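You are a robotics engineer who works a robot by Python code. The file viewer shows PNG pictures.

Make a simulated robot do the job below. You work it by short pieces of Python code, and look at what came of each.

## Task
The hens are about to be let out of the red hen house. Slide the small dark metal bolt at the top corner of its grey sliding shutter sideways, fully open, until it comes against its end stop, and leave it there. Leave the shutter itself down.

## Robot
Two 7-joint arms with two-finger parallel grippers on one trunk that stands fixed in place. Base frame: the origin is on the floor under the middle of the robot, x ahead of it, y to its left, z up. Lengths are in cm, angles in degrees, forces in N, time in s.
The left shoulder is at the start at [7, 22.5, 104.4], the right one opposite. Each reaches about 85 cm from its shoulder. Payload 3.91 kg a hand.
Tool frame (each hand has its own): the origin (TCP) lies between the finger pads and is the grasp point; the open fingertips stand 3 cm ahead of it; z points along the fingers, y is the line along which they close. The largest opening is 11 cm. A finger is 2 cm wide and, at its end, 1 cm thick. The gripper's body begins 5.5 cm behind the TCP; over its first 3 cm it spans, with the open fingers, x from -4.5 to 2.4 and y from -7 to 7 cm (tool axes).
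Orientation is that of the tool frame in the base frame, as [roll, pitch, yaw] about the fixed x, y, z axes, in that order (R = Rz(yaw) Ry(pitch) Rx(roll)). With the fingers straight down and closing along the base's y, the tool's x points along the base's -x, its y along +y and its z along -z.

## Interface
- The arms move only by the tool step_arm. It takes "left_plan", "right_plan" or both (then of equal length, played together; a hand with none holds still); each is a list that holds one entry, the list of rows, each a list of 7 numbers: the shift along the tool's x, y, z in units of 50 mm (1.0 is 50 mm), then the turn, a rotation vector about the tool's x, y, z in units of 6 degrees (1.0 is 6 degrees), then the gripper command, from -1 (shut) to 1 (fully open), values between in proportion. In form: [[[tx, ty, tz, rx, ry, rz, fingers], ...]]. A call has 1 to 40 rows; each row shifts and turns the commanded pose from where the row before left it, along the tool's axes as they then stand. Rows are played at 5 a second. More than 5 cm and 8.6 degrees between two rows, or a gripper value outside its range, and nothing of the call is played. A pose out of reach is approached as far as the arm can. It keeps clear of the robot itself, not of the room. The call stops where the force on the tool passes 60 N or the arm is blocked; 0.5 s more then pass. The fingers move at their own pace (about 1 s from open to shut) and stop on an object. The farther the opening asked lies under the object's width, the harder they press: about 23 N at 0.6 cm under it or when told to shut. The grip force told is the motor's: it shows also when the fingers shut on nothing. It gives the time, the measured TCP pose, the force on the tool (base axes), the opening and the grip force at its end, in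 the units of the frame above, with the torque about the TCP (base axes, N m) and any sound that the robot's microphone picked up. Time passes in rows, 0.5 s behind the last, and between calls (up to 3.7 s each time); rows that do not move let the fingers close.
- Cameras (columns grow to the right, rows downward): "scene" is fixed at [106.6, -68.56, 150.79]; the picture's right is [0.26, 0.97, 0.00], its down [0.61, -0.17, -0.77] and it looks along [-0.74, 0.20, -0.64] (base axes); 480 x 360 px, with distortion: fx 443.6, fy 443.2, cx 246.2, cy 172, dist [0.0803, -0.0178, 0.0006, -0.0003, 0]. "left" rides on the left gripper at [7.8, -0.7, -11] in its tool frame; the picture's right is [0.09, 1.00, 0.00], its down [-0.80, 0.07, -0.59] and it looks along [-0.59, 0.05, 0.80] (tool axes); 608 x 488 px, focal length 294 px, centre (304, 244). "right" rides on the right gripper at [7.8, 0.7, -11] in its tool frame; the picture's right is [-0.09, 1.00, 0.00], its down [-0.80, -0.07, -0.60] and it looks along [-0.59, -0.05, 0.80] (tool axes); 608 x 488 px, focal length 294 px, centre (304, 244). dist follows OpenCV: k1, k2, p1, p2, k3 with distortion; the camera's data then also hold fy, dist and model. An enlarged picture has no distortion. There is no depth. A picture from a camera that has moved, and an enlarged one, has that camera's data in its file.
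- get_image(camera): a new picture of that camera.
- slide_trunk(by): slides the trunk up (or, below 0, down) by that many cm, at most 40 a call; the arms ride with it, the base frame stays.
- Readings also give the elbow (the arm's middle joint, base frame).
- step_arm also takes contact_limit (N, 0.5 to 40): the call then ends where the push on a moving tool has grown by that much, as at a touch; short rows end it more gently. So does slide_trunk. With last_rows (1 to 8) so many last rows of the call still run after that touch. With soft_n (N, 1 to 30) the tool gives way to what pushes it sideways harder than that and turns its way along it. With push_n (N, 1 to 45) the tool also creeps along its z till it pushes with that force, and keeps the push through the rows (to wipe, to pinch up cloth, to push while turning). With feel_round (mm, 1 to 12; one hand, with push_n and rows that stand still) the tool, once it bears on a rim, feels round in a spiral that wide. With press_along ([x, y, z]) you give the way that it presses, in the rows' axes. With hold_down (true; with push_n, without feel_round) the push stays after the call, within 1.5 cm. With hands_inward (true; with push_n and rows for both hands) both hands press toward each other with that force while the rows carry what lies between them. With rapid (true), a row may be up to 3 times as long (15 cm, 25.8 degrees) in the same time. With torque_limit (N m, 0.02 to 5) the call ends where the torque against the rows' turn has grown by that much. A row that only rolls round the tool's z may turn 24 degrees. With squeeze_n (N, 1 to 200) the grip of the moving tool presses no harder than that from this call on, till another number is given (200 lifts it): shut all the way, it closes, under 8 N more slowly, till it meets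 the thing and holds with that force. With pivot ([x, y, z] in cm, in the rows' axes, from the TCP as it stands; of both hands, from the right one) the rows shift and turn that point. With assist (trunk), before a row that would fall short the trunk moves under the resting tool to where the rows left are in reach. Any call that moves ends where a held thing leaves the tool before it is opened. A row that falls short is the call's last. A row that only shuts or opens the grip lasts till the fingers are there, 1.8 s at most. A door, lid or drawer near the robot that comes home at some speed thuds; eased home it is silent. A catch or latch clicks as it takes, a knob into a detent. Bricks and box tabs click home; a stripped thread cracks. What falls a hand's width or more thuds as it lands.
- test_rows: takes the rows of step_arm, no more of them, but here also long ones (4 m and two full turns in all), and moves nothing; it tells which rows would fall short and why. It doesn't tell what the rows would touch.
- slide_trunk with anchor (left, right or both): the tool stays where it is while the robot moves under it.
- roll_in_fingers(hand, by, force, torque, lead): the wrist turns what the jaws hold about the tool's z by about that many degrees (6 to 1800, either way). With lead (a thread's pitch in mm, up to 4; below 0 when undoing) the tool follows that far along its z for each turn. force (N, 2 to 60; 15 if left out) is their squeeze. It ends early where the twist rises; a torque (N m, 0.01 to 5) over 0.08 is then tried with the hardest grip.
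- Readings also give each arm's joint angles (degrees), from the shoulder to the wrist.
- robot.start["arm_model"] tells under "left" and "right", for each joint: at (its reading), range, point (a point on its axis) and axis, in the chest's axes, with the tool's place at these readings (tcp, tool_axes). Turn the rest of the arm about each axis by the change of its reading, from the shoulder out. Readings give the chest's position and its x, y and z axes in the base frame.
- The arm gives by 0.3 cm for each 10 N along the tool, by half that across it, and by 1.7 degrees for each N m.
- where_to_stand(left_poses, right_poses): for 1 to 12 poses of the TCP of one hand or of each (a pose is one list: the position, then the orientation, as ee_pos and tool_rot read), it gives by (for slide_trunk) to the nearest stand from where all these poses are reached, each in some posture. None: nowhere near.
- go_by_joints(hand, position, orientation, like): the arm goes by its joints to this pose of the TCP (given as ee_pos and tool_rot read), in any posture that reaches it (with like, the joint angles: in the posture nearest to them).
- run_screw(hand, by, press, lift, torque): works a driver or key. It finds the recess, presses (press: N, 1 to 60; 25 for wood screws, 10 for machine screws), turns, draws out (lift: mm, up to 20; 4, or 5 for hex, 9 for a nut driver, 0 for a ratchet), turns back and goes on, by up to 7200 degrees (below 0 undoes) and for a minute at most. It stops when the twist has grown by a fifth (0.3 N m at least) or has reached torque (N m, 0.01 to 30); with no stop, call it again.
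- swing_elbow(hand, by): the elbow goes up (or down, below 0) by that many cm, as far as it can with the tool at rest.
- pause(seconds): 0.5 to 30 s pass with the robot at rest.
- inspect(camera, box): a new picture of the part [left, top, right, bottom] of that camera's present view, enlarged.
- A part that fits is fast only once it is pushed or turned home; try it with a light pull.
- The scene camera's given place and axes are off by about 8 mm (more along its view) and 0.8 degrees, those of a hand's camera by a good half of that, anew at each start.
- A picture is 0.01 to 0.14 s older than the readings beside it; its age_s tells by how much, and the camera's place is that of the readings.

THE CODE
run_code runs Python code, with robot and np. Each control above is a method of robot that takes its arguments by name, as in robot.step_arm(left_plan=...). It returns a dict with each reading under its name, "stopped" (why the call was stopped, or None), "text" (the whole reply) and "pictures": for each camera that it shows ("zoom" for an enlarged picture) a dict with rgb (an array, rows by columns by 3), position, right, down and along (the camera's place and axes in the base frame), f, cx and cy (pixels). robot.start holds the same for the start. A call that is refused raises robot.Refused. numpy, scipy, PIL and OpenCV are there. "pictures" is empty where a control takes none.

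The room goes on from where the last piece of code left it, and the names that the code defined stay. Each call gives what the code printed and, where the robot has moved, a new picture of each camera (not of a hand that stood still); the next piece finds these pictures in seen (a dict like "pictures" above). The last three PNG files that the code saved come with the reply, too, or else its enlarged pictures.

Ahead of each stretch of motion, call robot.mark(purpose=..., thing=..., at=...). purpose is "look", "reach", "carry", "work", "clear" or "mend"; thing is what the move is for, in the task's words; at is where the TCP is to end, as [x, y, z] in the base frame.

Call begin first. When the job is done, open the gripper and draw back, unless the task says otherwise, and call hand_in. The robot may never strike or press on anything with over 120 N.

Request:
begin()

```text
The code runs in /workdir/runs/start0.
time_s: 0.0
left_ee_pos: [30.66, -3.08, 104.78]
left_tool_rot: [180.0, 0.0, -179.9]
left_wrist_force: [0.2, 0.4, -0.2]
left_torque: [-0.01, -0.02, 0.0]
left_width: 11.0
left_gripper_force: 0.1
left_joint angles: [144.2, 11.5, -89.9, 106.1, -83.7, 53.8, -172.1]
left_elbow: [24.38, 26.04, 128.54]
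right_ee_pos: [40.02, -45.42, 100.42]
right_tool_rot: [179.9, -0.1, 180.0]
right_wrist_force: [-0.1, 0.6, -0.3]
right_torque: [0.0, -0.01, 0.0]
right_width: 10.99
right_gripper_force: 0.1
right_joint angles: [-2.9, 135.2, 5.8, 97.8, -83.9, 44.8, 103.9]
right_elbow: [10.02, -43.33, 125.91]
trunk travel left (down, up): [-53.9, 40.1]
chest position: [0.27, -0.12, 104.41]
chest axes: [[1.0, 0.0002, -0.0029], [-0.0002, 1.0, 0.0019], [0.0029, -0.0018, 1.0]]
at 0 s; pictures: scene, right, left
```

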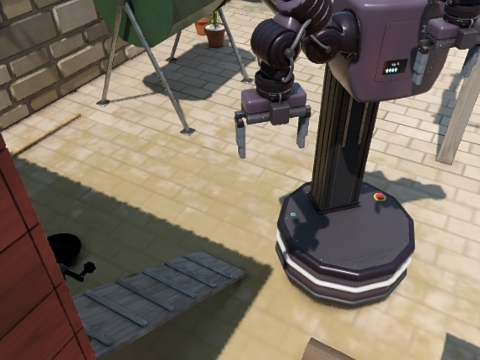

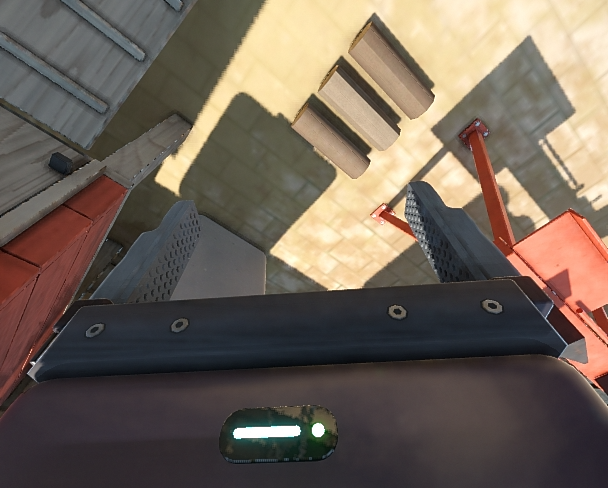

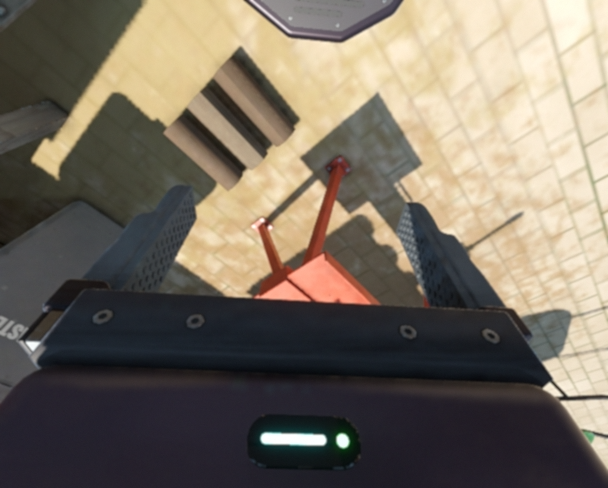

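```python
import json
for k,v in robot.start.items():
    if k=='pictures':
        for c,p in v.items():
            print(c,{kk:(vv if kk!='rgb' else vv.shape) for kk,vv in p.items()})
    elif k!='text': print(k,v)
r=robot.inspect(camera='scene',box=[0,200,160,360])
r2=robot.inspect(camera='right',box=[0,60,240,300])
```

```text
stopped None
time_s 0.0
left_ee_pos [30.66, -3.08, 104.78]
left_tool_rot [180.0, 0.0, -179.9]
left_wrist_force [0.2, 0.4, -0.2]
left_torque [-0.01, -0.02, 0.0]
left_width 11.0
left_gripper_force 0.1
left_joint angles [144.2, 11.5, -89.9, 106.1, -83.7, 53.8, -172.1]
left_elbow [24.38, 26.04, 128.54]
right_ee_pos [40.02, -45.42, 100.42]
right_tool_rot [179.9, -0.1, 180.0]
right_wrist_force [-0.1, 0.6, -0.3]
right_torque [0.0, -0.01, 0.0]
right_width 10.99
right_gripper_force 0.1
right_joint angles [-2.9, 135.2, 5.8, 97.8, -83.9, 44.8, 103.9]
right_elbow [10.02, -43.33, 125.91]
trunk travel left (down, up) [-53.9, 40.1]
chest position [0.27, -0.12, 104.41]
chest axes [[1.0, 0.0002, -0.0029], [-0.0002, 1.0, 0.0019], [0.0029, -0.0018, 1.0]]
scene {'position': array([106.6 , -68.56, 150.79]), 'right': array([0.2608, 0.9654, 0.    ]), 'down': array([ 0.6143, -0.166 , -0.7714]), 'along': array([-0.7447,  0.2012, -0.6363]), 'f': 443.6, 'cx': 246.2, 'cy': 172.0, 'fy': 443.2, 'dist': array([ 0.0803, -0.0178,  0.0006, -0.0003,  0.    ]), 'model': 'radial', 'age_s': 0.13, 'rgb': (360, 480, 3)}
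right {'position': array([ 32.19, -44.8 , 111.56]), 'right': array([8.780e-02, 9.962e-01, 6.000e-04]), 'down': array([ 0.8025, -0.071 ,  0.5923]), 'along': array([ 0.5901, -0.0515, -0.8056]), 'f': 293.5, 'cx': 304.0, 'cy': 244.0, 'age_s': 0.104, 'rgb': (488, 608, 3)}
left {'position': array([ 22.87,  -3.67, 115.76]), 'right': array([-0.0876,  0.9962,  0.0018]), 'down': array([0.8012, 0.0694, 0.5943]), 'along': array([ 0.5919,  0.0535, -0.8042]), 'f': 293.5, 'cx': 304.0, 'cy': 244.0, 'age_s': 0.128, 'rgb': (488, 608, 3)}
arm_model {'left': {'at': [144.16, 11.54, -89.94, 106.12, -83.68, 53.79, -172.13], 'range': [[-66.0, 170.0], [-23.0, 147.0], [-147.0, 147.0], [2.0, 144.0], [-84.0, 84.0], [-115.0, 115.0], [-172.0, 172.0]], 'point': [[6.7, 15.69, 0.01], [6.7, 22.69, 0.0], [11.84, 24.51, 7.16], [24.07, 26.78, 24.19], [23.88, -1.79, 24.03], [29.9, -2.63, 19.63], [29.93, -2.64, 14.13]], 'axis': [[0.0, -1.0, 0.0019], [-0.8123, 0.0011, 0.5832], [-0.5714, -0.2015, -0.7955], [0.8124, -0.0021, -0.583], [-0.5811, 0.0784, -0.81], [0.1366, 0.9906, -0.0021], [-0.0051, 0.0028, 1.0]], 'slides': [False, False, False, False, False, False, False], 'tcp': [30.0, -2.68, 0.63], 'tool_axes': [[-1.0, -0.0004, -0.005], [-0.0004, 1.0, -0.0028], [0.0051, -0.0028, -1.0]]}, 'right': {'at': [-2.85, 135.21, 5.8, 97.76, -83.85, 44.77, 103.92], 'range': [[-66.0, 170.0], [-23.0, 147.0], [-147.0, 147.0], [2.0, 144.0], [-84.0, 84.0], [-115.0, 115.0], [-172.0, 172.0]], 'point': [[6.7, -15.31, 0.07], [6.7, -22.31, 0.08], [7.0, -28.64, 6.47], [9.69, -43.26, 21.43], [38.05, -39.9, 20.8], [39.35, -45.04, 15.5], [39.38, -45.06, 10.0]], 'axis': [[0.0, -1.0, 0.0019], [-0.9989, 0.0001, 0.0468], [0.0332, -0.7032, 0.7102], [-0.0681, 0.7073, 0.7036], [0.1676, -0.6871, 0.707], [0.9705, 0.2409, 0.0041], [0.0049, -0.0027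, -1.0]], 'slides': [False, False, False, False, False, False, False], 'tcp': [39.44, -45.09, -3.5], 'tool_axes': [[-1.0, -0.0003, -0.0049], [-0.0003, 1.0, -0.0027], [0.0049, -0.0027, -1.0]]}}
at 0 s; pictures: 002_zoom.png, 003_zoom.png
```

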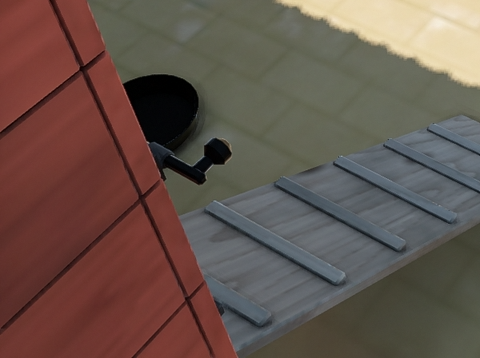

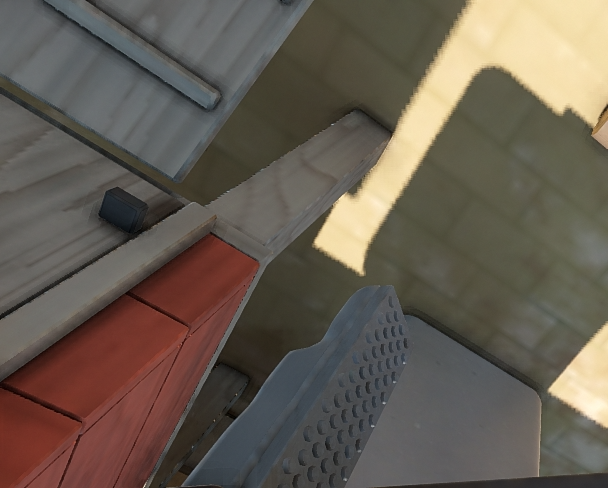

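```python
import cv2
from PIL import Image
from scipy.spatial.transform import Rotation as Ro
S=robot.start['pictures']
def ray(p,u,v):
    if 'dist' in p and p.get('dist') is not None and np.any(p['dist']):
        K=np.array([[p['f'],0,p['cx']],[0,p.get('fy',p['f']),p['cy']],[0,0,1]])
        x,y=cv2.undistortPoints(np.array([[[u,v]]],float),K,np.array(p['dist']))[0,0]
    else:
        x=(u-p['cx'])/p['f'];y=(v-p['cy'])/p.get('fy',p['f'])
    d=np.array(p['along'])+x*np.array(p['right'])+y*np.array(p['down'])
    return np.array(p['position'],float),d/np.linalg.norm(d)
def atz(p,u,v,z):
    o,d=ray(p,u,v);return o+d*(z-o[2])/d[2]
def tri(rs):
    A=np.zeros((3,3));b=np.zeros(3)
    for o,d in rs:
        M=np.eye(3)-np.outer(d,d);A+=M;b+=M@o
    X=np.linalg.solve(A,b)
    return X,[float(np.linalg.norm(np.cross(X-o,d))) for o,d in rs]
def proj(p,X):
    d=np.array(X)-p['position'];z=d@p['along']
    return p['cx']+p['f']*(d@p['right'])/z,p['cy']+p.get('fy',p['f'])*(d@p['down'])/z
Z1=r['pictures']['zoom'];Z2=r2['pictures']['zoom']
print({k:v for k,v in Z2.items() if k!='rgb'})
print('leg foot',atz(Z2,360,108,0),atz(Z2,393,133,0))
for nm,pp,uv in [('edge',Z1,(88,5)),('edge',Z1,(237,355)),('knob',Z1,(217,150)),('cornerR',Z2,(258,262)),('cornerR',Z2,(188,327)),('cornerR',Z2,(80,423)),('frontR',Z2,(212,235)),('shutterbottom',Z2,(0,85)),('shutterbottom',Z2,(185,200)),('handle',Z2,(122,208))]:
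    print(nm,[np.round(atz(pp,*uv,z),1) for z in (40,60,80,100)])
Image.fromarray(S['right']['rgb']).resize((1216,976),Image.LANCZOS).save('a.png')
Image.fromarray(S['scene']['rgb']).resize((1440,1080),Image.LANCZOS).save('b.png')
```

```text
{'position': array([ 32.19, -44.8 , 111.56]), 'right': array([8.780e-02, 9.962e-01, 6.000e-04]), 'down': array([ 0.8025, -0.071 ,  0.5923]), 'along': array([ 0.5901, -0.0515, -0.8056]), 'f': 596.7, 'cx': 618.1, 'cy': 374.1, 'age_s': 0.104}
leg foot [ 52.44240432 -91.79495989   0.        ] [ 5.70311004e+01 -8.73490255e+01  1.42108547e-14]
edge [array([ -26.8, -112. ,   40. ]), array([  -2.7, -104.2,   60. ]), array([ 21.4, -96.3,  80. ]), array([ 45.5, -88.5, 100. ])]
edge [array([ 39.8, -90. ,  40. ]), array([ 51.8, -86.1,  60. ]), array([ 63.9, -82.3,  80. ]), array([ 76. , -78.4, 100. ])]
knob [array([  8.6, -92.2,  40. ]), array([ 26.3, -87.9,  60. ]), array([ 44. , -83.7,  80. ]), array([ 61.7, -79.4, 100. ])]
cornerR [array([ 62.3, -94.7,  40. ]), array([ 53.9, -80.7,  60. ]), array([ 45.5, -66.8,  80. ]), array([ 37.1, -52.9, 100. ])]
cornerR [array([  71.1, -108.9,   40. ]), array([ 60.2, -91. ,  60. ]), array([ 49.3, -73.1,  80. ]), array([ 38.5, -55.2, 100. ])]
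cornerR [array([  86.7, -135.1,   40. ]), array([  71.4, -109.8,   60. ]), array([ 56.2, -84.6,  80. ]), array([ 41. , -59.4, 100. ])]
frontR [array([ 58.2, -98.8,  40. ]), array([ 50.9, -83.7,  60. ]), array([ 43.7, -68.6,  80. ]), array([ 36.4, -53.5, 100. ])]
shutterbottom [array([  39.4, -113.5,   40. ]), array([ 37.4, -94.3,  60. ]), array([ 35.4, -75.1,  80. ]), array([ 33.4, -55.9, 100. ])]
shutterbottom [array([ 53.6, -99.9,  40. ]), array([ 47.6, -84.5,  60. ]), array([ 41.6, -69.1,  80. ]), array([ 35.6, -53.7, 100. ])]
handle [array([  53.8, -108.2,   40. ]), array([ 47.8, -90.5,  60. ]), array([ 41.7, -72.8,  80. ]), array([ 35.7, -55. , 100. ])]
at 0 s; pictures: a.png, b.png
```

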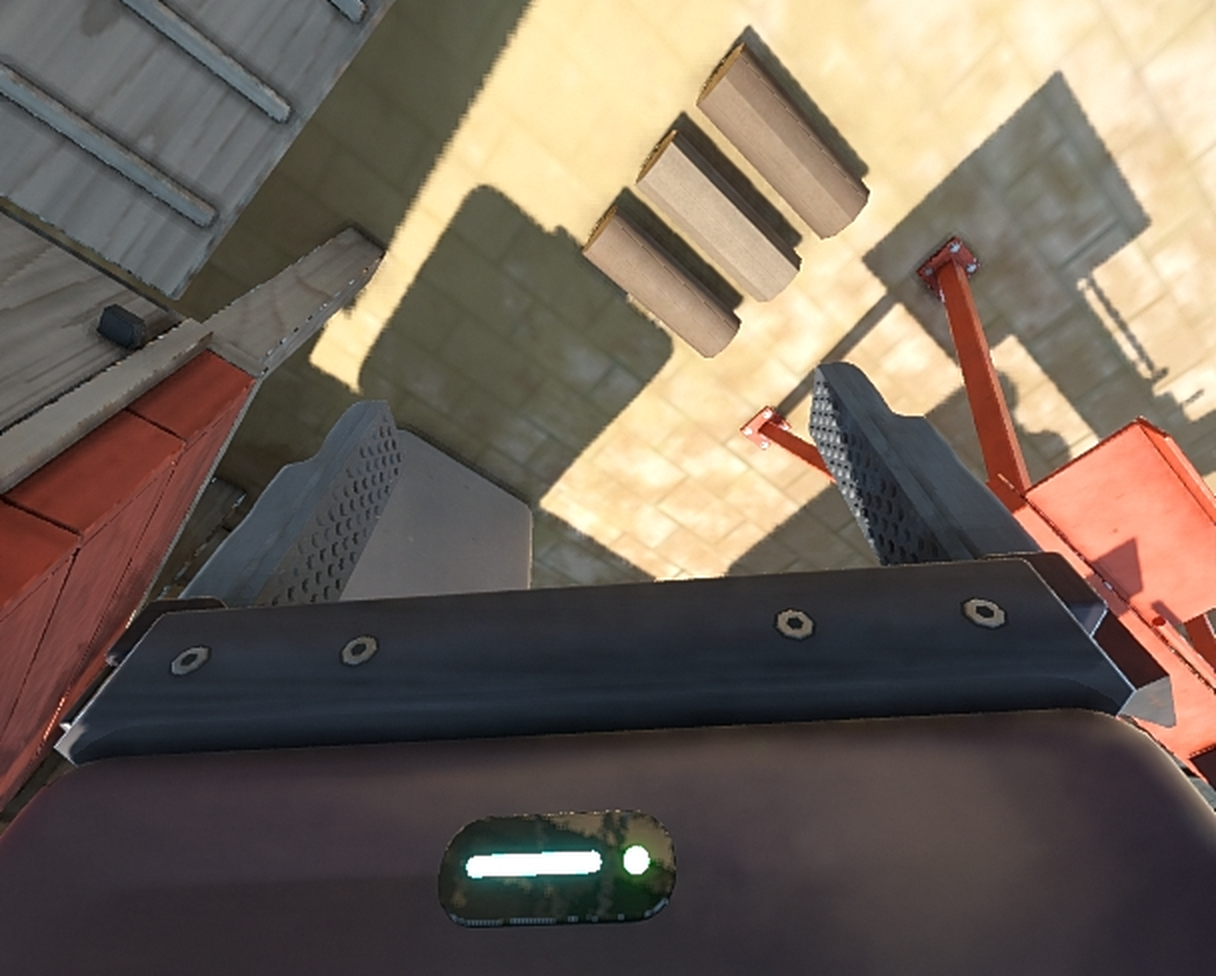

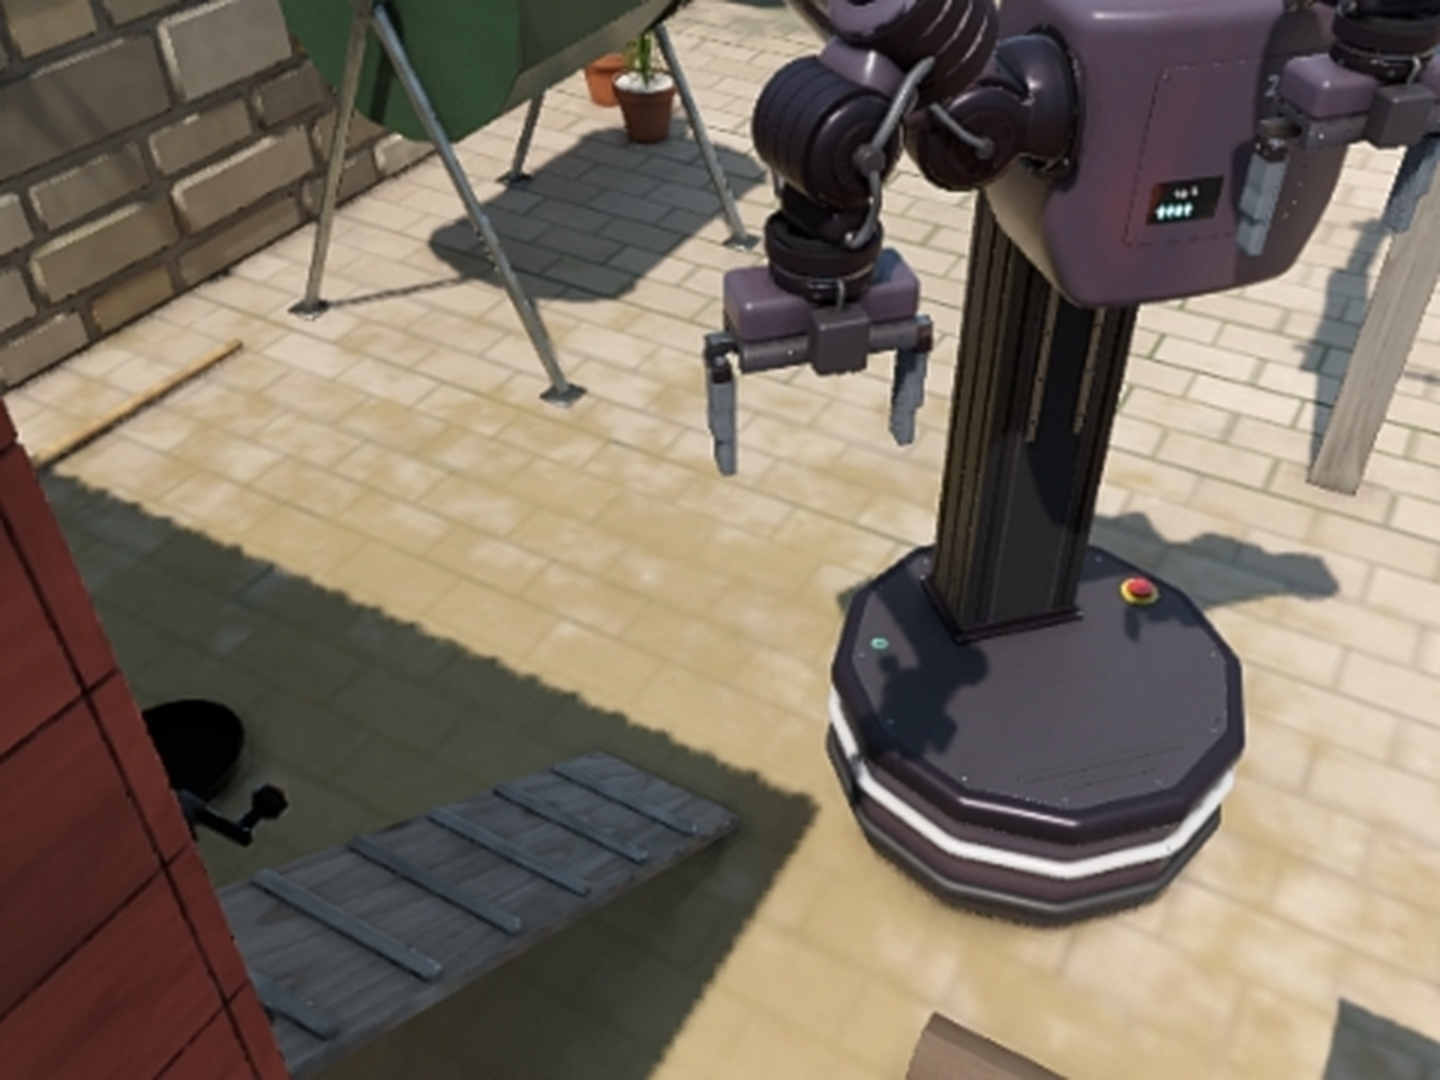

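```python
def Rm(rpy): return Ro.from_euler('xyz',rpy,degrees=True).as_matrix()
def rpy(R): return Ro.from_matrix(R).as_euler('xyz',degrees=True).tolist()
def frame(z,x):
    z=np.array(z,float);z/=np.linalg.norm(z);x=np.array(x,float);x-=z*(x@z);x/=np.linalg.norm(x)
    return np.column_stack([x,np.cross(z,x),z])
def rows_from(p0,R0,poses,grips):
    rows=[];p,R=np.array(p0,float),R0
    for (q,Q),g in zip(poses,grips):
        t=R.T@(np.array(q)-p)/5;w=Ro.from_matrix(R.T@Q).as_rotvec(degrees=True)/6
        rows.append([*map(float,t),*map(float,w),float(g)]);p,R=np.array(q),Q
    return rows
def line(p0,R0,p1,R1,n,ease=True):
    w=Ro.from_matrix(R0.T@R1).as_rotvec();out=[]
    for i in range(1,n+1):
        s=i/n
        if ease: s=0.5*s+0.5*(3*s*s-2*s**3)
        out.append((np.array(p0)+(np.array(p1)-np.array(p0))*s,R0@Ro.from_rotvec(w*s).as_matrix()))
    return out
p0=np.array(robot.start['right_ee_pos']);R0=Rm(robot.start['right_tool_rot'])
nrm=np.array([-0.69,0.72,0]);nrm/=np.linalg.norm(nrm)
K=np.array([52,-82,89.])
for nm,xv in [('cam up',[0,0,1]),('cam down',[0,0,-1])]:
  for pit in (0,20):
    z=-nrm*np.cos(np.radians(pit))+np.array([0,0,-1])*np.sin(np.radians(pit))
    R1=frame(z,xv);p1=K-20*z
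    ang=np.degrees(np.linalg.norm(Ro.from_matrix(R0.T@R1).as_rotvec()))
    n=int(ang/6.5)+1
    P=line(p0,R0,p1,R1,n)+line(p1,R1,K,R1,6)
    P+=line(K,R1,K+np.array([.72,.69,0])*5,R1,2)
    t=robot.test_rows(right_plan=[rows_from(p0,R0,P,[0]*len(P))])
    print(nm,pit,round(ang),n,t['text'])
```

```text
cam up 0 148 23 every row is in reach
cam up 20 143 22 every row is in reach
cam down 0 99 16 every row is in reach
cam down 20 82 13 every row is in reach
at 0 s; pictures: scene
```

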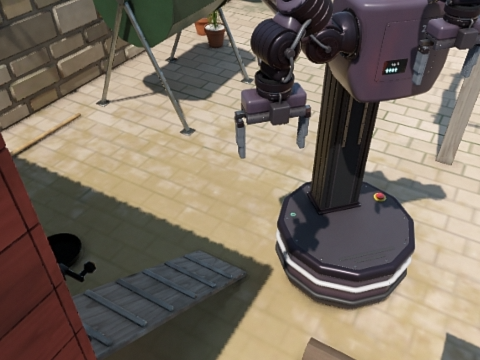

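```python
pit=12
z=-nrm*np.cos(np.radians(pit))+np.array([0,0,-1])*np.sin(np.radians(pit))
R1=frame(z,[0,0,-1]);p1=K-20*z
P=line(p0,R0,p1,R1,15)
rows=rows_from(p0,R0,P,np.linspace(0.9,-0.1,15))
print(np.abs(np.array(rows)).max(0), max(np.linalg.norm(r_[3:6])*6 for r_ in rows))
robot.mark(purpose='reach',thing='bolt of the shutter',at=p1.tolist())
a=robot.step_arm(right_plan=[rows])
print(a['text'])
```

```text
[0.03193437 0.34217097 0.21974455 0.43571193 1.02113996 0.53677152
 0.9       ] 7.398988646366108
time_s: 3.5
left_ee_pos: [30.65, -3.1, 104.78]
left_tool_rot: [180.0, -0.1, -179.9]
left_wrist_force: [-0.7, 0.5, 0.5]
left_torque: [-0.01, -0.02, 0.03]
left_width: 11.0
left_gripper_force: 0.1
left_joint angles: [144.1, 11.6, -90.1, 106.1, -83.7, 53.8, -172.3]
left_elbow: [24.38, 26.65, 128.59]
right_ee_pos: [38.31, -67.94, 93.42]
right_tool_rot: [179.7, 78.0, 133.3]
right_wrist_force: [0.1, 0.2, -0.3]
right_torque: [0.01, 0.01, 0.01]
right_width: 5.01
right_gripper_force: 0.0
right_joint angles: [52.8, 126.3, -82.7, 118.9, 9.1, -38.9, 109.8]
right_elbow: [-5.64, -47.8, 114.3]
right joints allow a turn about the tool's z of: [110.0, -320.0]
trunk travel left (down, up): [-53.9, 40.1]
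chest position: [0.27, -0.29, 104.35]
chest axes: [[1.0, 0.0, -0.0021], [0.0, 1.0, 0.0024], [0.0021, -0.0024, 1.0]]
at 4 s; pictures: scene, right
```

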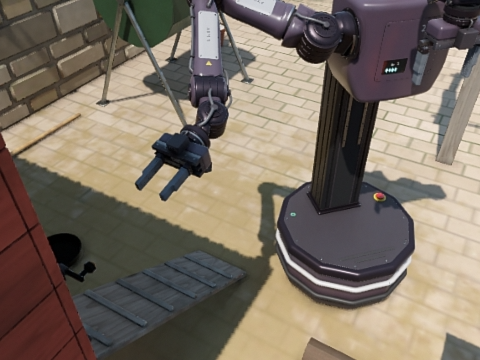

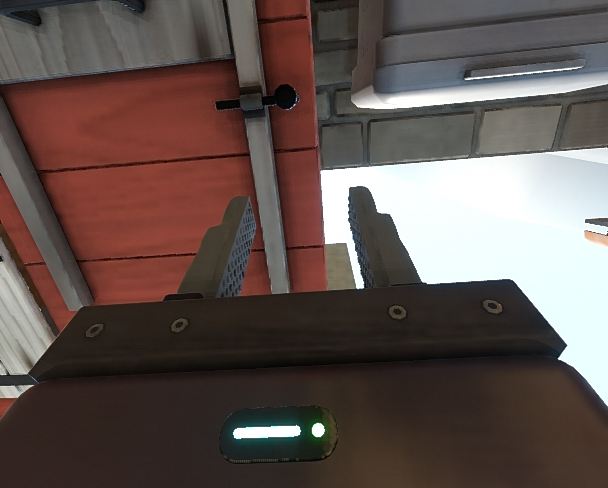

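```python
H1=seen['right']
z1=robot.inspect(camera='right',box=[200,50,325,150])['pictures']['zoom']
s1=robot.inspect(camera='scene',box=[40,240,120,300])['pictures']['zoom']
Image.fromarray(z1['rgb']).save('a.png')
g=(255*(s1['rgb']/255.)**0.55).astype('uint8');Image.fromarray(g).resize((960,720),Image.LANCZOS).save('b.png')
Image.fromarray(H1['rgb'][::-1,::-1]).resize((1216,976),Image.LANCZOS).save('c.png')
print(z1['rgb'].shape,s1['rgb'].shape)
print({k:v for k,v in z1.items() if k!='rgb'})
```

```text
(488, 608, 3) (358, 480, 3)
{'position': array([ 30.31, -58.38,  88.06]), 'right': array([0.7324, 0.6755, 0.0857]), 'down': array([-0.3384,  0.2519,  0.9067]), 'along': array([ 0.5908, -0.693 ,  0.4131]), 'f': 1427.4, 'cx': 505.9, 'cy': 944.4, 'age_s': 0.135}
at 4 s; pictures: a.png, b.png, c.png
```

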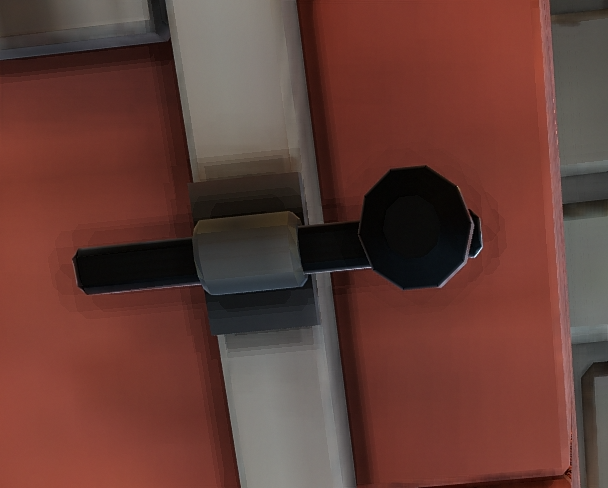

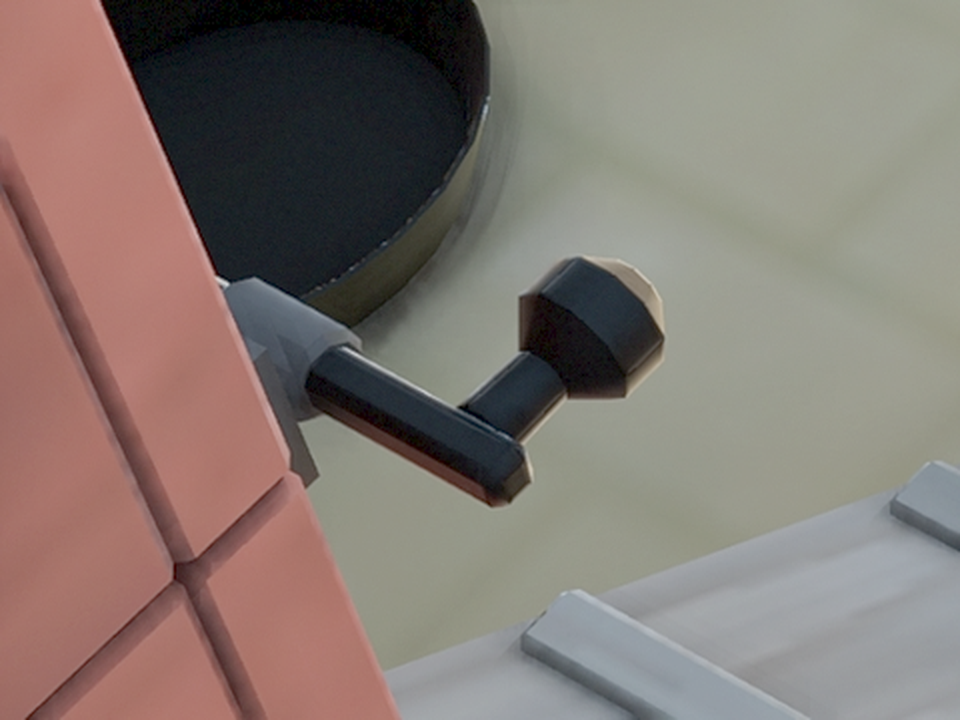

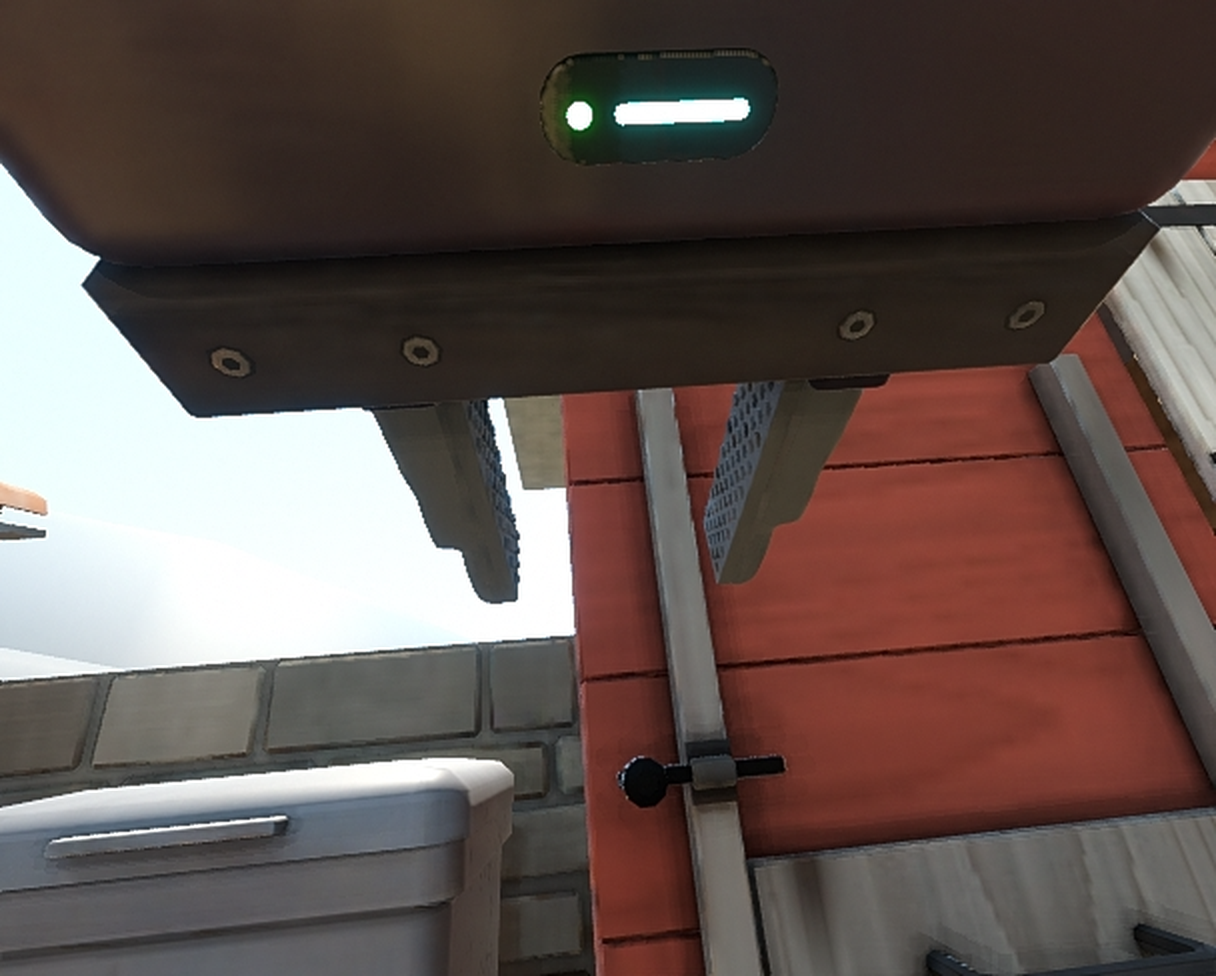

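```python
Kn,e=tri([ray(z1,416,228),ray(s1,296,163.5)]);print('knob',Kn,e)
E,e=tri([ray(z1,480,236),ray(s1,256,238)]);print('rod end',E,e)
G,e=tri([ray(z1,300,250),ray(s1,166,189)]);print('guide edge',G,e)
print('knob dia',np.linalg.norm(Kn-z1['position'])*(118/1427)*((Kn-z1['position'])@z1['along']/np.linalg.norm(Kn-z1['position']))**1)
def hdir(p,a,b):
    n=np.cross(ray(p,*a)[1],ray(p,*b)[1]);d=np.cross(n,[0,0,1]);d/=np.linalg.norm(d)
    if d[0]<0:d=-d
    return np.degrees(np.arctan2(d[1],d[0]))
def un(u,v): return (608-u/2,488-v/2)
print(hdir(H1,un(722,665),un(1138,633)),hdir(H1,un(828,468),un(1062,455)),hdir(H1,un(750,860),un(1210,808)))
print(hdir(S['right'],(0,93.5*1),(90,158)) , hdir(Z2,(0,92),(185,203)), hdir(Z2,(0,75),(178,178)), hdir(Z2,(5,385),(80,423)))
print('scene rod',hdir(s1,(175,173),(260,222)),'side wall',hdir(Z1,(0,135),(75,73)),hdir(Z1,(0,330),(138,203)))
print('fingers in scene', proj(seen['scene'],np.array(a['right_ee_pos'])+3*R1[:,2]+3*R1[:,1]),proj(seen['scene'],np.array(a['right_ee_pos'])+3*R1[:,2]-3*R1[:,1]))
s2=robot.inspect(camera='scene',box=[120,150,200,210])['pictures']['zoom']
print(proj(s2,np.array(a['right_ee_pos'])+3*R1[:,2]+3*R1[:,1]),proj(s2,np.array(a['right_ee_pos'])+3*R1[:,2]-3*R1[:,1]))
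```

```text
knob [ 50.07282062 -82.16890075  86.72483547] [0.042925802851288275, 0.04292580285127979]
rod end [ 52.71454359 -83.27585604  86.87642725] [0.048795897497026945, 0.048795897497013]
guide edge [ 50.01618539 -85.93494669  86.77289465] [0.10257575416839718, 0.10257575416838406]
knob dia 2.283099571097366
48.36262618389355 45.65874946381814 46.10004968167152
38.01040465624107 45.0468676831554 47.205962895041 38.76943391041343
scene rod 44.350048545689965 side wall -42.477957740462514 -45.34641955177052
fingers in scene (np.float64(161.6208918888321), np.float64(199.54870364469772)) (np.float64(137.78746208353272), np.float64(188.76319048225798))
(np.float64(246.83667127676193), np.float64(296.35089561395034)) (np.float64(104.3465017847999), np.float64(231.81059900269946))
at 4 s; pictures: 013_zoom.png
```

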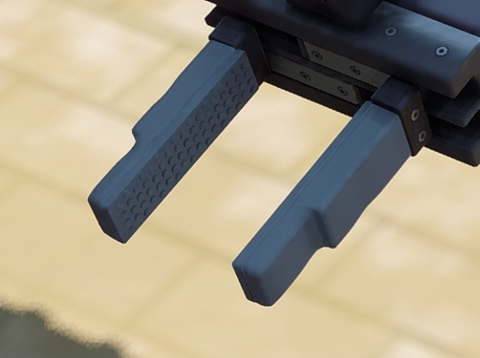

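```python
Kn,e=tri([ray(z1,416,228),ray(s1,291,176)]);print('knob',Kn,e)
th=np.radians(45.5);U=np.array([np.cos(th),np.sin(th),0]);N=np.array([-np.sin(th),np.cos(th),0])
R2=frame(-N,[0,0,-1]);p2=Kn+N*7.5
P=line(p1,R1,p2,R2,7)
rows=rows_from(p1,R1,P,np.linspace(-0.1,-0.2,7))
robot.mark(purpose='reach',thing='bolt of the shutter',at=p2.tolist())
a=robot.step_arm(right_plan=[rows])
print(p2,rpy(R2));print(a['text'])
```

```text
knob [ 50.3504725  -82.39036022  86.65243114] [0.13549381096870183, 0.13549381096871857]
solution.py:74: UserWarning: Gimbal lock detected. Setting third angle to zero since it is not possible to uniquely determine all angles.
[ 45.00109414 -77.13354074  86.65243114] [44.50000000000001, 90.0, 0.0]
time_s: 6.6
left_ee_pos: [30.64, -3.11, 104.79]
left_tool_rot: [180.0, -0.1, -179.9]
left_wrist_force: [0.4, 0.0, -0.9]
left_torque: [0.01, 0.0, -0.01]
left_width: 11.0
left_gripper_force: 0.1
left_joint angles: [144.1, 11.7, -90.0, 106.2, -83.7, 53.8, -172.2]
left_elbow: [24.38, 26.65, 128.59]
right_ee_pos: [44.94, -77.12, 87.05]
right_tool_rot: [131.8, 89.9, 87.0]
right_wrist_force: [-1.2, 0.3, 0.2]
right_torque: [0.01, 0.0, 0.01]
right_width: 4.39
right_gripper_force: 0.1
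right_joint angles: [47.2, 100.2, -90.8, 84.6, 35.8, -32.6, 102.6]
right_elbow: [4.56, -52.42, 107.01]
right joints allow a turn about the tool's z of: [70.0, -360.0]
trunk travel left (down, up): [-53.9, 40.1]
chest position: [0.31, -0.32, 104.35]
chest axes: [[1.0, 0.0, -0.0024], [0.0, 1.0, 0.0027], [0.0024, -0.0027, 1.0]]
at 7 s; pictures: scene, right
```

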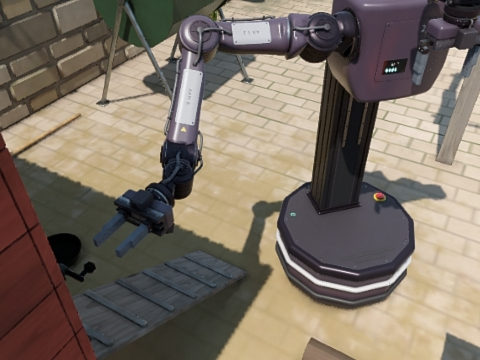

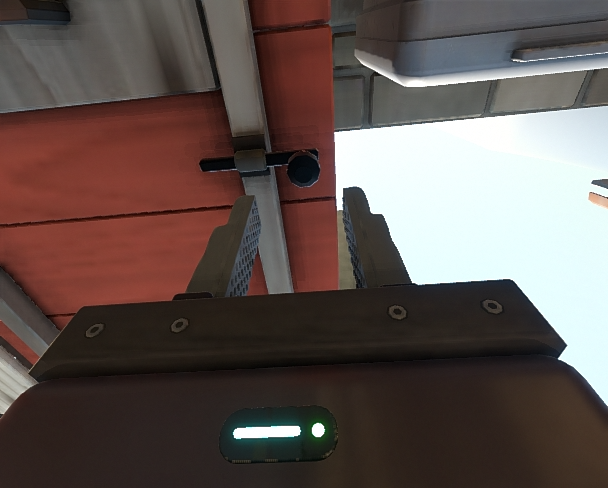

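```python
import warnings;warnings.filterwarnings('ignore')
z2=robot.inspect(camera='right',box=[190,110,390,270])['pictures']['zoom']
s3=robot.inspect(camera='scene',box=[55,215,155,290])['pictures']['zoom']
Image.fromarray((255*(z2['rgb']/255.)**0.6).astype('uint8')).resize((1216,976),Image.LANCZOS).save('a.png')
Image.fromarray((255*(s3['rgb']/255.)**0.6).astype('uint8')).resize((960,720),Image.LANCZOS).save('b.png')
print(z2['rgb'].shape,s3['rgb'].shape)
T=np.array(a['right_ee_pos']);Rt=Rm(a['right_tool_rot'])
print(Rt)
for c in (z2,s3):
    print('knob',2*np.array(proj(c,Kn)),'tips',[2*np.round(proj(c,T+3*Rt[:,2]+s*2.2*Rt[:,1]+xx*Rt[:,0]),1) for s in (1,-1) for xx in (1,-1)])
```

```text
(488, 608, 3) (358, 480, 3)
[[ 9.13434290e-05  7.04634151e-01  7.09570790e-01]
 [ 1.74293645e-03  7.09569603e-01 -7.04633196e-01]
 [-9.99998477e-01  1.30110041e-03 -1.16331803e-03]]
knob [694.89667603 357.80025756] tips [array([939.6, 475.6]), array([941., 675.]), array([428.2, 517.4]), array([466., 711.])]
knob [324.55836944 510.4061587 ] tips [array([583.6, 410. ]), array([564.2, 342. ]), array([415.2, 323.8]), array([393.4, 256. ])]
at 7 s; pictures: a.png, b.png
```

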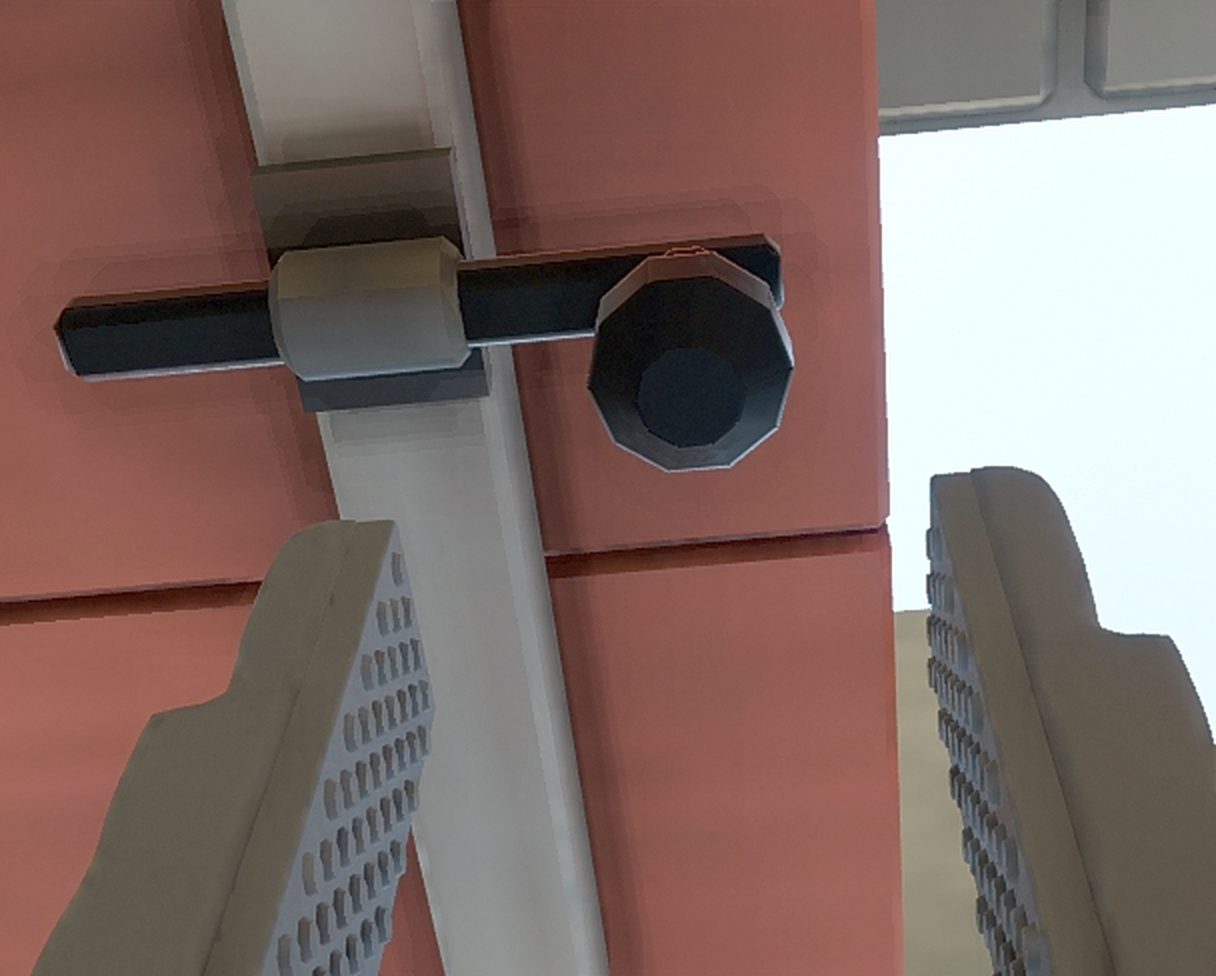

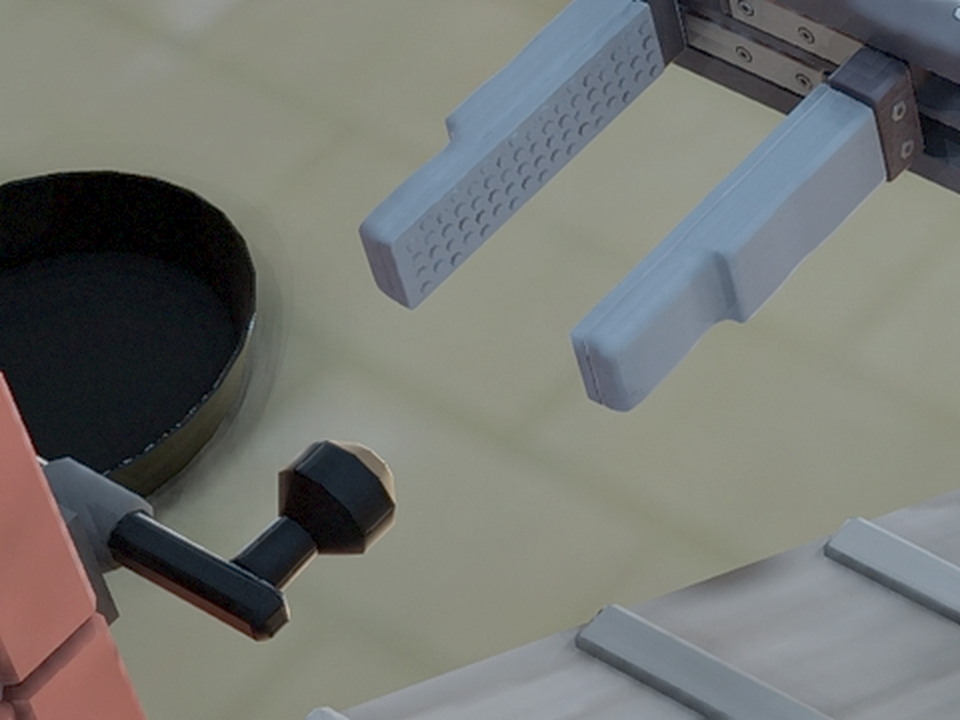

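```python
Kb,e=tri([ray(z2,706/2,361/2),ray(s3,335/2,508/2)]);print(Kb,e,Rt.T@(Kb-T))
Kc,e=tri([ray(z2,690/2,362/2),ray(z1,416,228)]);print(Kc,e,Rt.T@(Kc-T))
Gd,e=tri([ray(z2,472/2,303/2),ray(s3,127/2,547/2)]);print('guide',Gd,e,Rt.T@(Gd-T))
En,e=tri([ray(z2,794/2,270/2),ray(s3,273/2,630/2)]);print('end',En,e,Rt.T@(En-T))
print('rod dir',hdir(z2,(35,150),(380,117)),hdir(z2,(0,301),(440,264)))
```

```text
[ 50.33315014 -82.2049902   86.64120345] [7.83464009216408e-06, 7.834640097696986e-06] [0.40042574 0.19151141 7.41035026]
[ 50.34251325 -82.50531342  86.72984522] [0.02668619795988159, 0.02668619795988156] [ 0.31126151 -0.01487592  7.62850864]
guide [ 50.19933292 -85.96561237  86.65335252] [0.055376486832574276, 0.05537648683256321] [ 0.38170994 -2.57118815  9.96524256]
end [ 52.94739812 -83.29490405  86.67194351] [0.0034976320571796014, 0.0034976320571824954] [ 0.36802487  1.26027007 10.03329798]
rod dir 44.26578801626558 44.88385810128105
at 7 s; pictures: none, as the robot has not moved
```

```python
d=np.array([0.38,0.12,5.5])
w=[0.25,0.3,0.27,0.18]
rows=[[*(d*k/5).tolist(),0,0,0,g] for k,g in zip(w,[-0.22,-0.25,-0.28,-0.3])]
robot.mark(purpose='reach',thing='bolt of the shutter',at=(T+Rt@d).tolist())
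a=robot.step_arm(right_plan=[rows],contact_limit=5)
print(T+Rt@d);print(a['text'])
z3=robot.inspect(camera='right',box=[190,130,390,290])['pictures']['zoom']
s4=robot.inspect(camera='scene',box=[45,225,145,300])['pictures']['zoom']
Image.fromarray((255*(z3['rgb']/255.)**0.6).astype('uint8')).save('a.png')
Image.fromarray((255*(s4['rgb']/255.)**0.6).astype('uint8')).resize((960,720),Image.LANCZOS).save('b.png')
```

```text
[ 48.92723015 -80.90967191  86.66375846]
time_s: 9.5
left_ee_pos: [30.65, -3.11, 104.79]
left_tool_rot: [180.0, -0.1, -179.9]
left_wrist_force: [0.3, 0.4, -0.8]
left_torque: [-0.01, 0.01, 0.01]
left_width: 11.0
left_gripper_force: 0.1
left_joint angles: [144.1, 11.7, -90.0, 106.3, -83.7, 53.8, -172.2]
left_elbow: [24.38, 26.65, 128.59]
right_ee_pos: [48.86, -81.03, 86.56]
right_tool_rot: [42.6, 89.8, -1.8]
right_wrist_force: [-0.7, 0.5, 1.3]
right_torque: [0.0, 0.02, 0.02]
right_width: 3.91
right_gripper_force: 0.0
right_joint angles: [49.0, 91.5, -87.6, 69.7, 30.2, -26.6, 105.0]
right_elbow: [8.19, -52.43, 103.52]
right joints allow a turn about the tool's z of: [60.0, -270.0]
trunk travel left (down, up): [-53.9, 40.1]
chest position: [0.23, -0.39, 104.39]
chest axes: [[1.0, 0.0, -0.0027], [0.0, 1.0, 0.0028], [0.0027, -0.0028, 1.0]]
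at 10 s; pictures: scene, right, a.png, b.png
```

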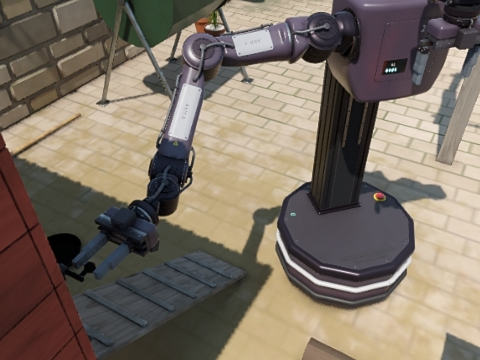

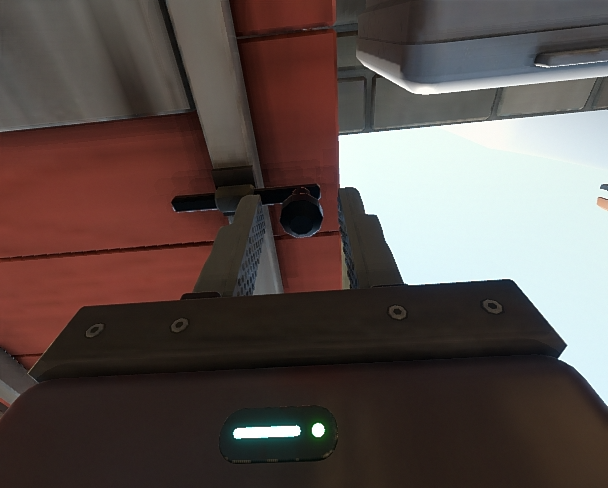

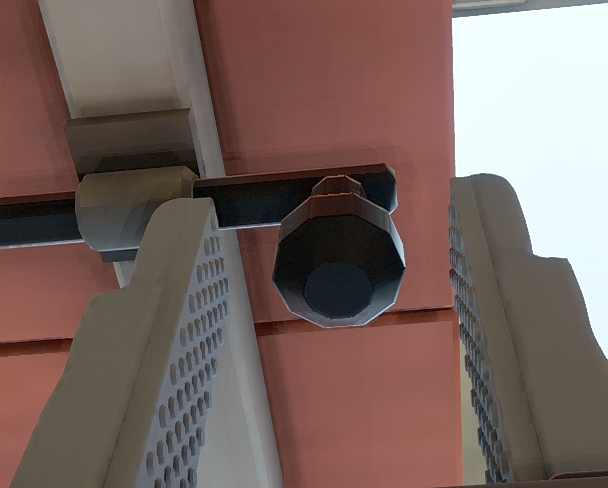

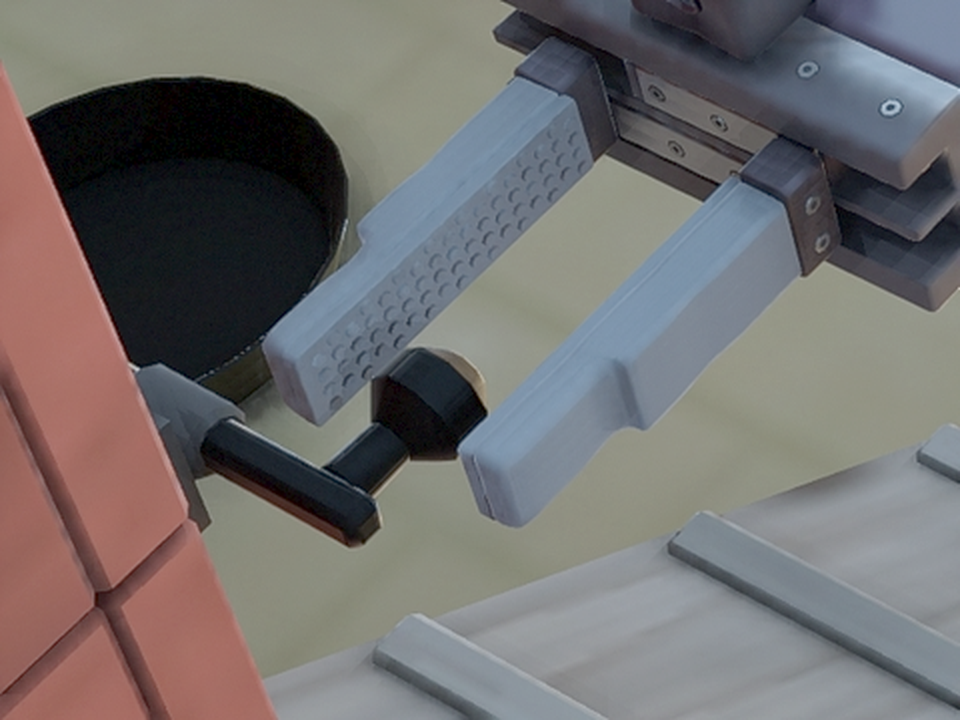

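```python
Tg=np.array(a['right_ee_pos'])
robot.mark(purpose='reach',thing='bolt of the shutter',at=Tg.tolist())
a=robot.step_arm(right_plan=[[[0,0,0,0,0,0,-1]]],squeeze_n=18)
print(a['text'])
```

```text
time_s: 10.8
left_ee_pos: [30.64, -3.08, 104.79]
left_tool_rot: [180.0, -0.1, -179.9]
left_wrist_force: [1.0, 0.3, 0.2]
left_mean force: [0.07, 0.1, 0.0]
left_torque: [-0.03, 0.03, 0.02]
left_width: 11.0
left_gripper_force: 0.1
left_joint angles: [144.1, 11.6, -90.0, 106.2, -83.7, 53.8, -172.2]
left_elbow: [24.38, 26.65, 128.59]
right_ee_pos: [48.8, -80.78, 86.68]
right_tool_rot: [104.4, 89.8, 59.9]
right_wrist_force: [-0.5, 1.3, 0.4]
right_mean force: [-0.32, 0.62, 0.22]
right_torque: [-0.01, -0.04, 0.0]
right_width: 2.14
right_gripper_force: 18.5
right_joint angles: [49.0, 91.6, -87.5, 69.9, 29.9, -26.6, 105.0]
right_elbow: [7.59, -52.63, 103.33]
right joints allow a turn about the tool's z of: [60.0, -270.0]
trunk travel left (down, up): [-53.9, 40.1]
chest position: [0.22, -0.34, 104.39]
chest axes: [[1.0, 0.0001, -0.0026], [-0.0001, 1.0, 0.0024], [0.0026, -0.0024, 1.0]]
at 11 s; pictures: scene, right
```

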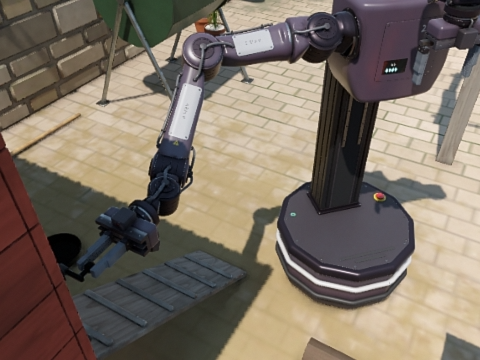

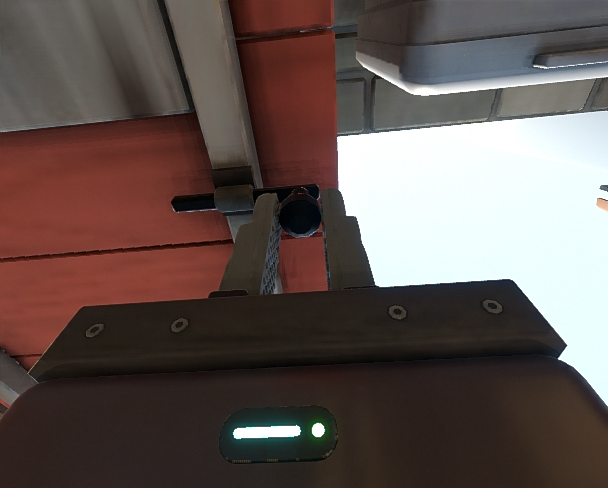

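```python
Tg=np.array(a['right_ee_pos']);Rg=Rm(a['right_tool_rot'])
th=np.radians(45.0);U=np.array([np.cos(th),np.sin(th),0]);N=np.array([-np.sin(th),np.cos(th),0])
dt=Rg.T@U*0.3/5
rows=[[*dt.tolist(),0,0,0,-1] for i in range(16)]
robot.mark(purpose='work',thing='bolt of the shutter',at=(Tg+U*3.2).tolist())
a=robot.step_arm(right_plan=[rows],contact_limit=10)
print(a['text']);print('moved',Rg.T@(np.array(a['right_ee_pos'])-Tg),'force along',np.array(a['right_wrist_force'])@U)
z4=robot.inspect(camera='right',box=[150,130,350,290])['pictures']['zoom']
s5=robot.inspect(camera='scene',box=[45,225,145,300])['pictures']['zoom']
Image.fromarray((255*(z4['rgb']/255.)**0.6).astype('uint8')).save('a.png')
Image.fromarray((255*(s5['rgb']/255.)**0.6).astype('uint8')).resize((960,720),Image.LANCZOS).save('b.png')
```

```text
time_s: 14.1
left_ee_pos: [30.64, -3.07, 104.78]
left_tool_rot: [180.0, -0.1, -179.8]
left_wrist_force: [-0.6, -0.4, 0.0]
left_torque: [0.0, 0.02, 0.0]
left_width: 11.0
left_gripper_force: 0.0
left_joint angles: [144.0, 11.7, -90.1, 106.2, -83.7, 53.8, -172.3]
left_elbow: [24.62, 27.0, 128.38]
right_ee_pos: [50.87, -78.99, 86.6]
right_tool_rot: [-124.8, 89.8, -170.1]
right_wrist_force: [-4.4, -1.1, 2.5]
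right_torque: [0.04, -0.05, -0.18]
right_width: 2.13
right_gripper_force: 17.6
right_joint angles: [49.7, 89.8, -85.7, 72.0, 28.7, -30.0, 101.8]
right_elbow: [8.73, -52.56, 103.33]
right joints allow a turn about the tool's z of: [70.0, -270.0]
trunk travel left (down, up): [-53.9, 40.1]
chest position: [0.32, -0.3, 104.45]
chest axes: [[1.0, 0.0005, -0.0018], [-0.0005, 1.0, 0.0029], [0.0018, -0.0029, 1.0]]
stopped in row 14 (right hand): the force on the tool changed by as much as was asked; the commanded pose now lies on the row's line, as far along as the tool got
moved [0.08902895 2.72731474 0.22187421] force along -3.8890872965260117
at 14 s; pictures: scene, right, a.png, b.png
```

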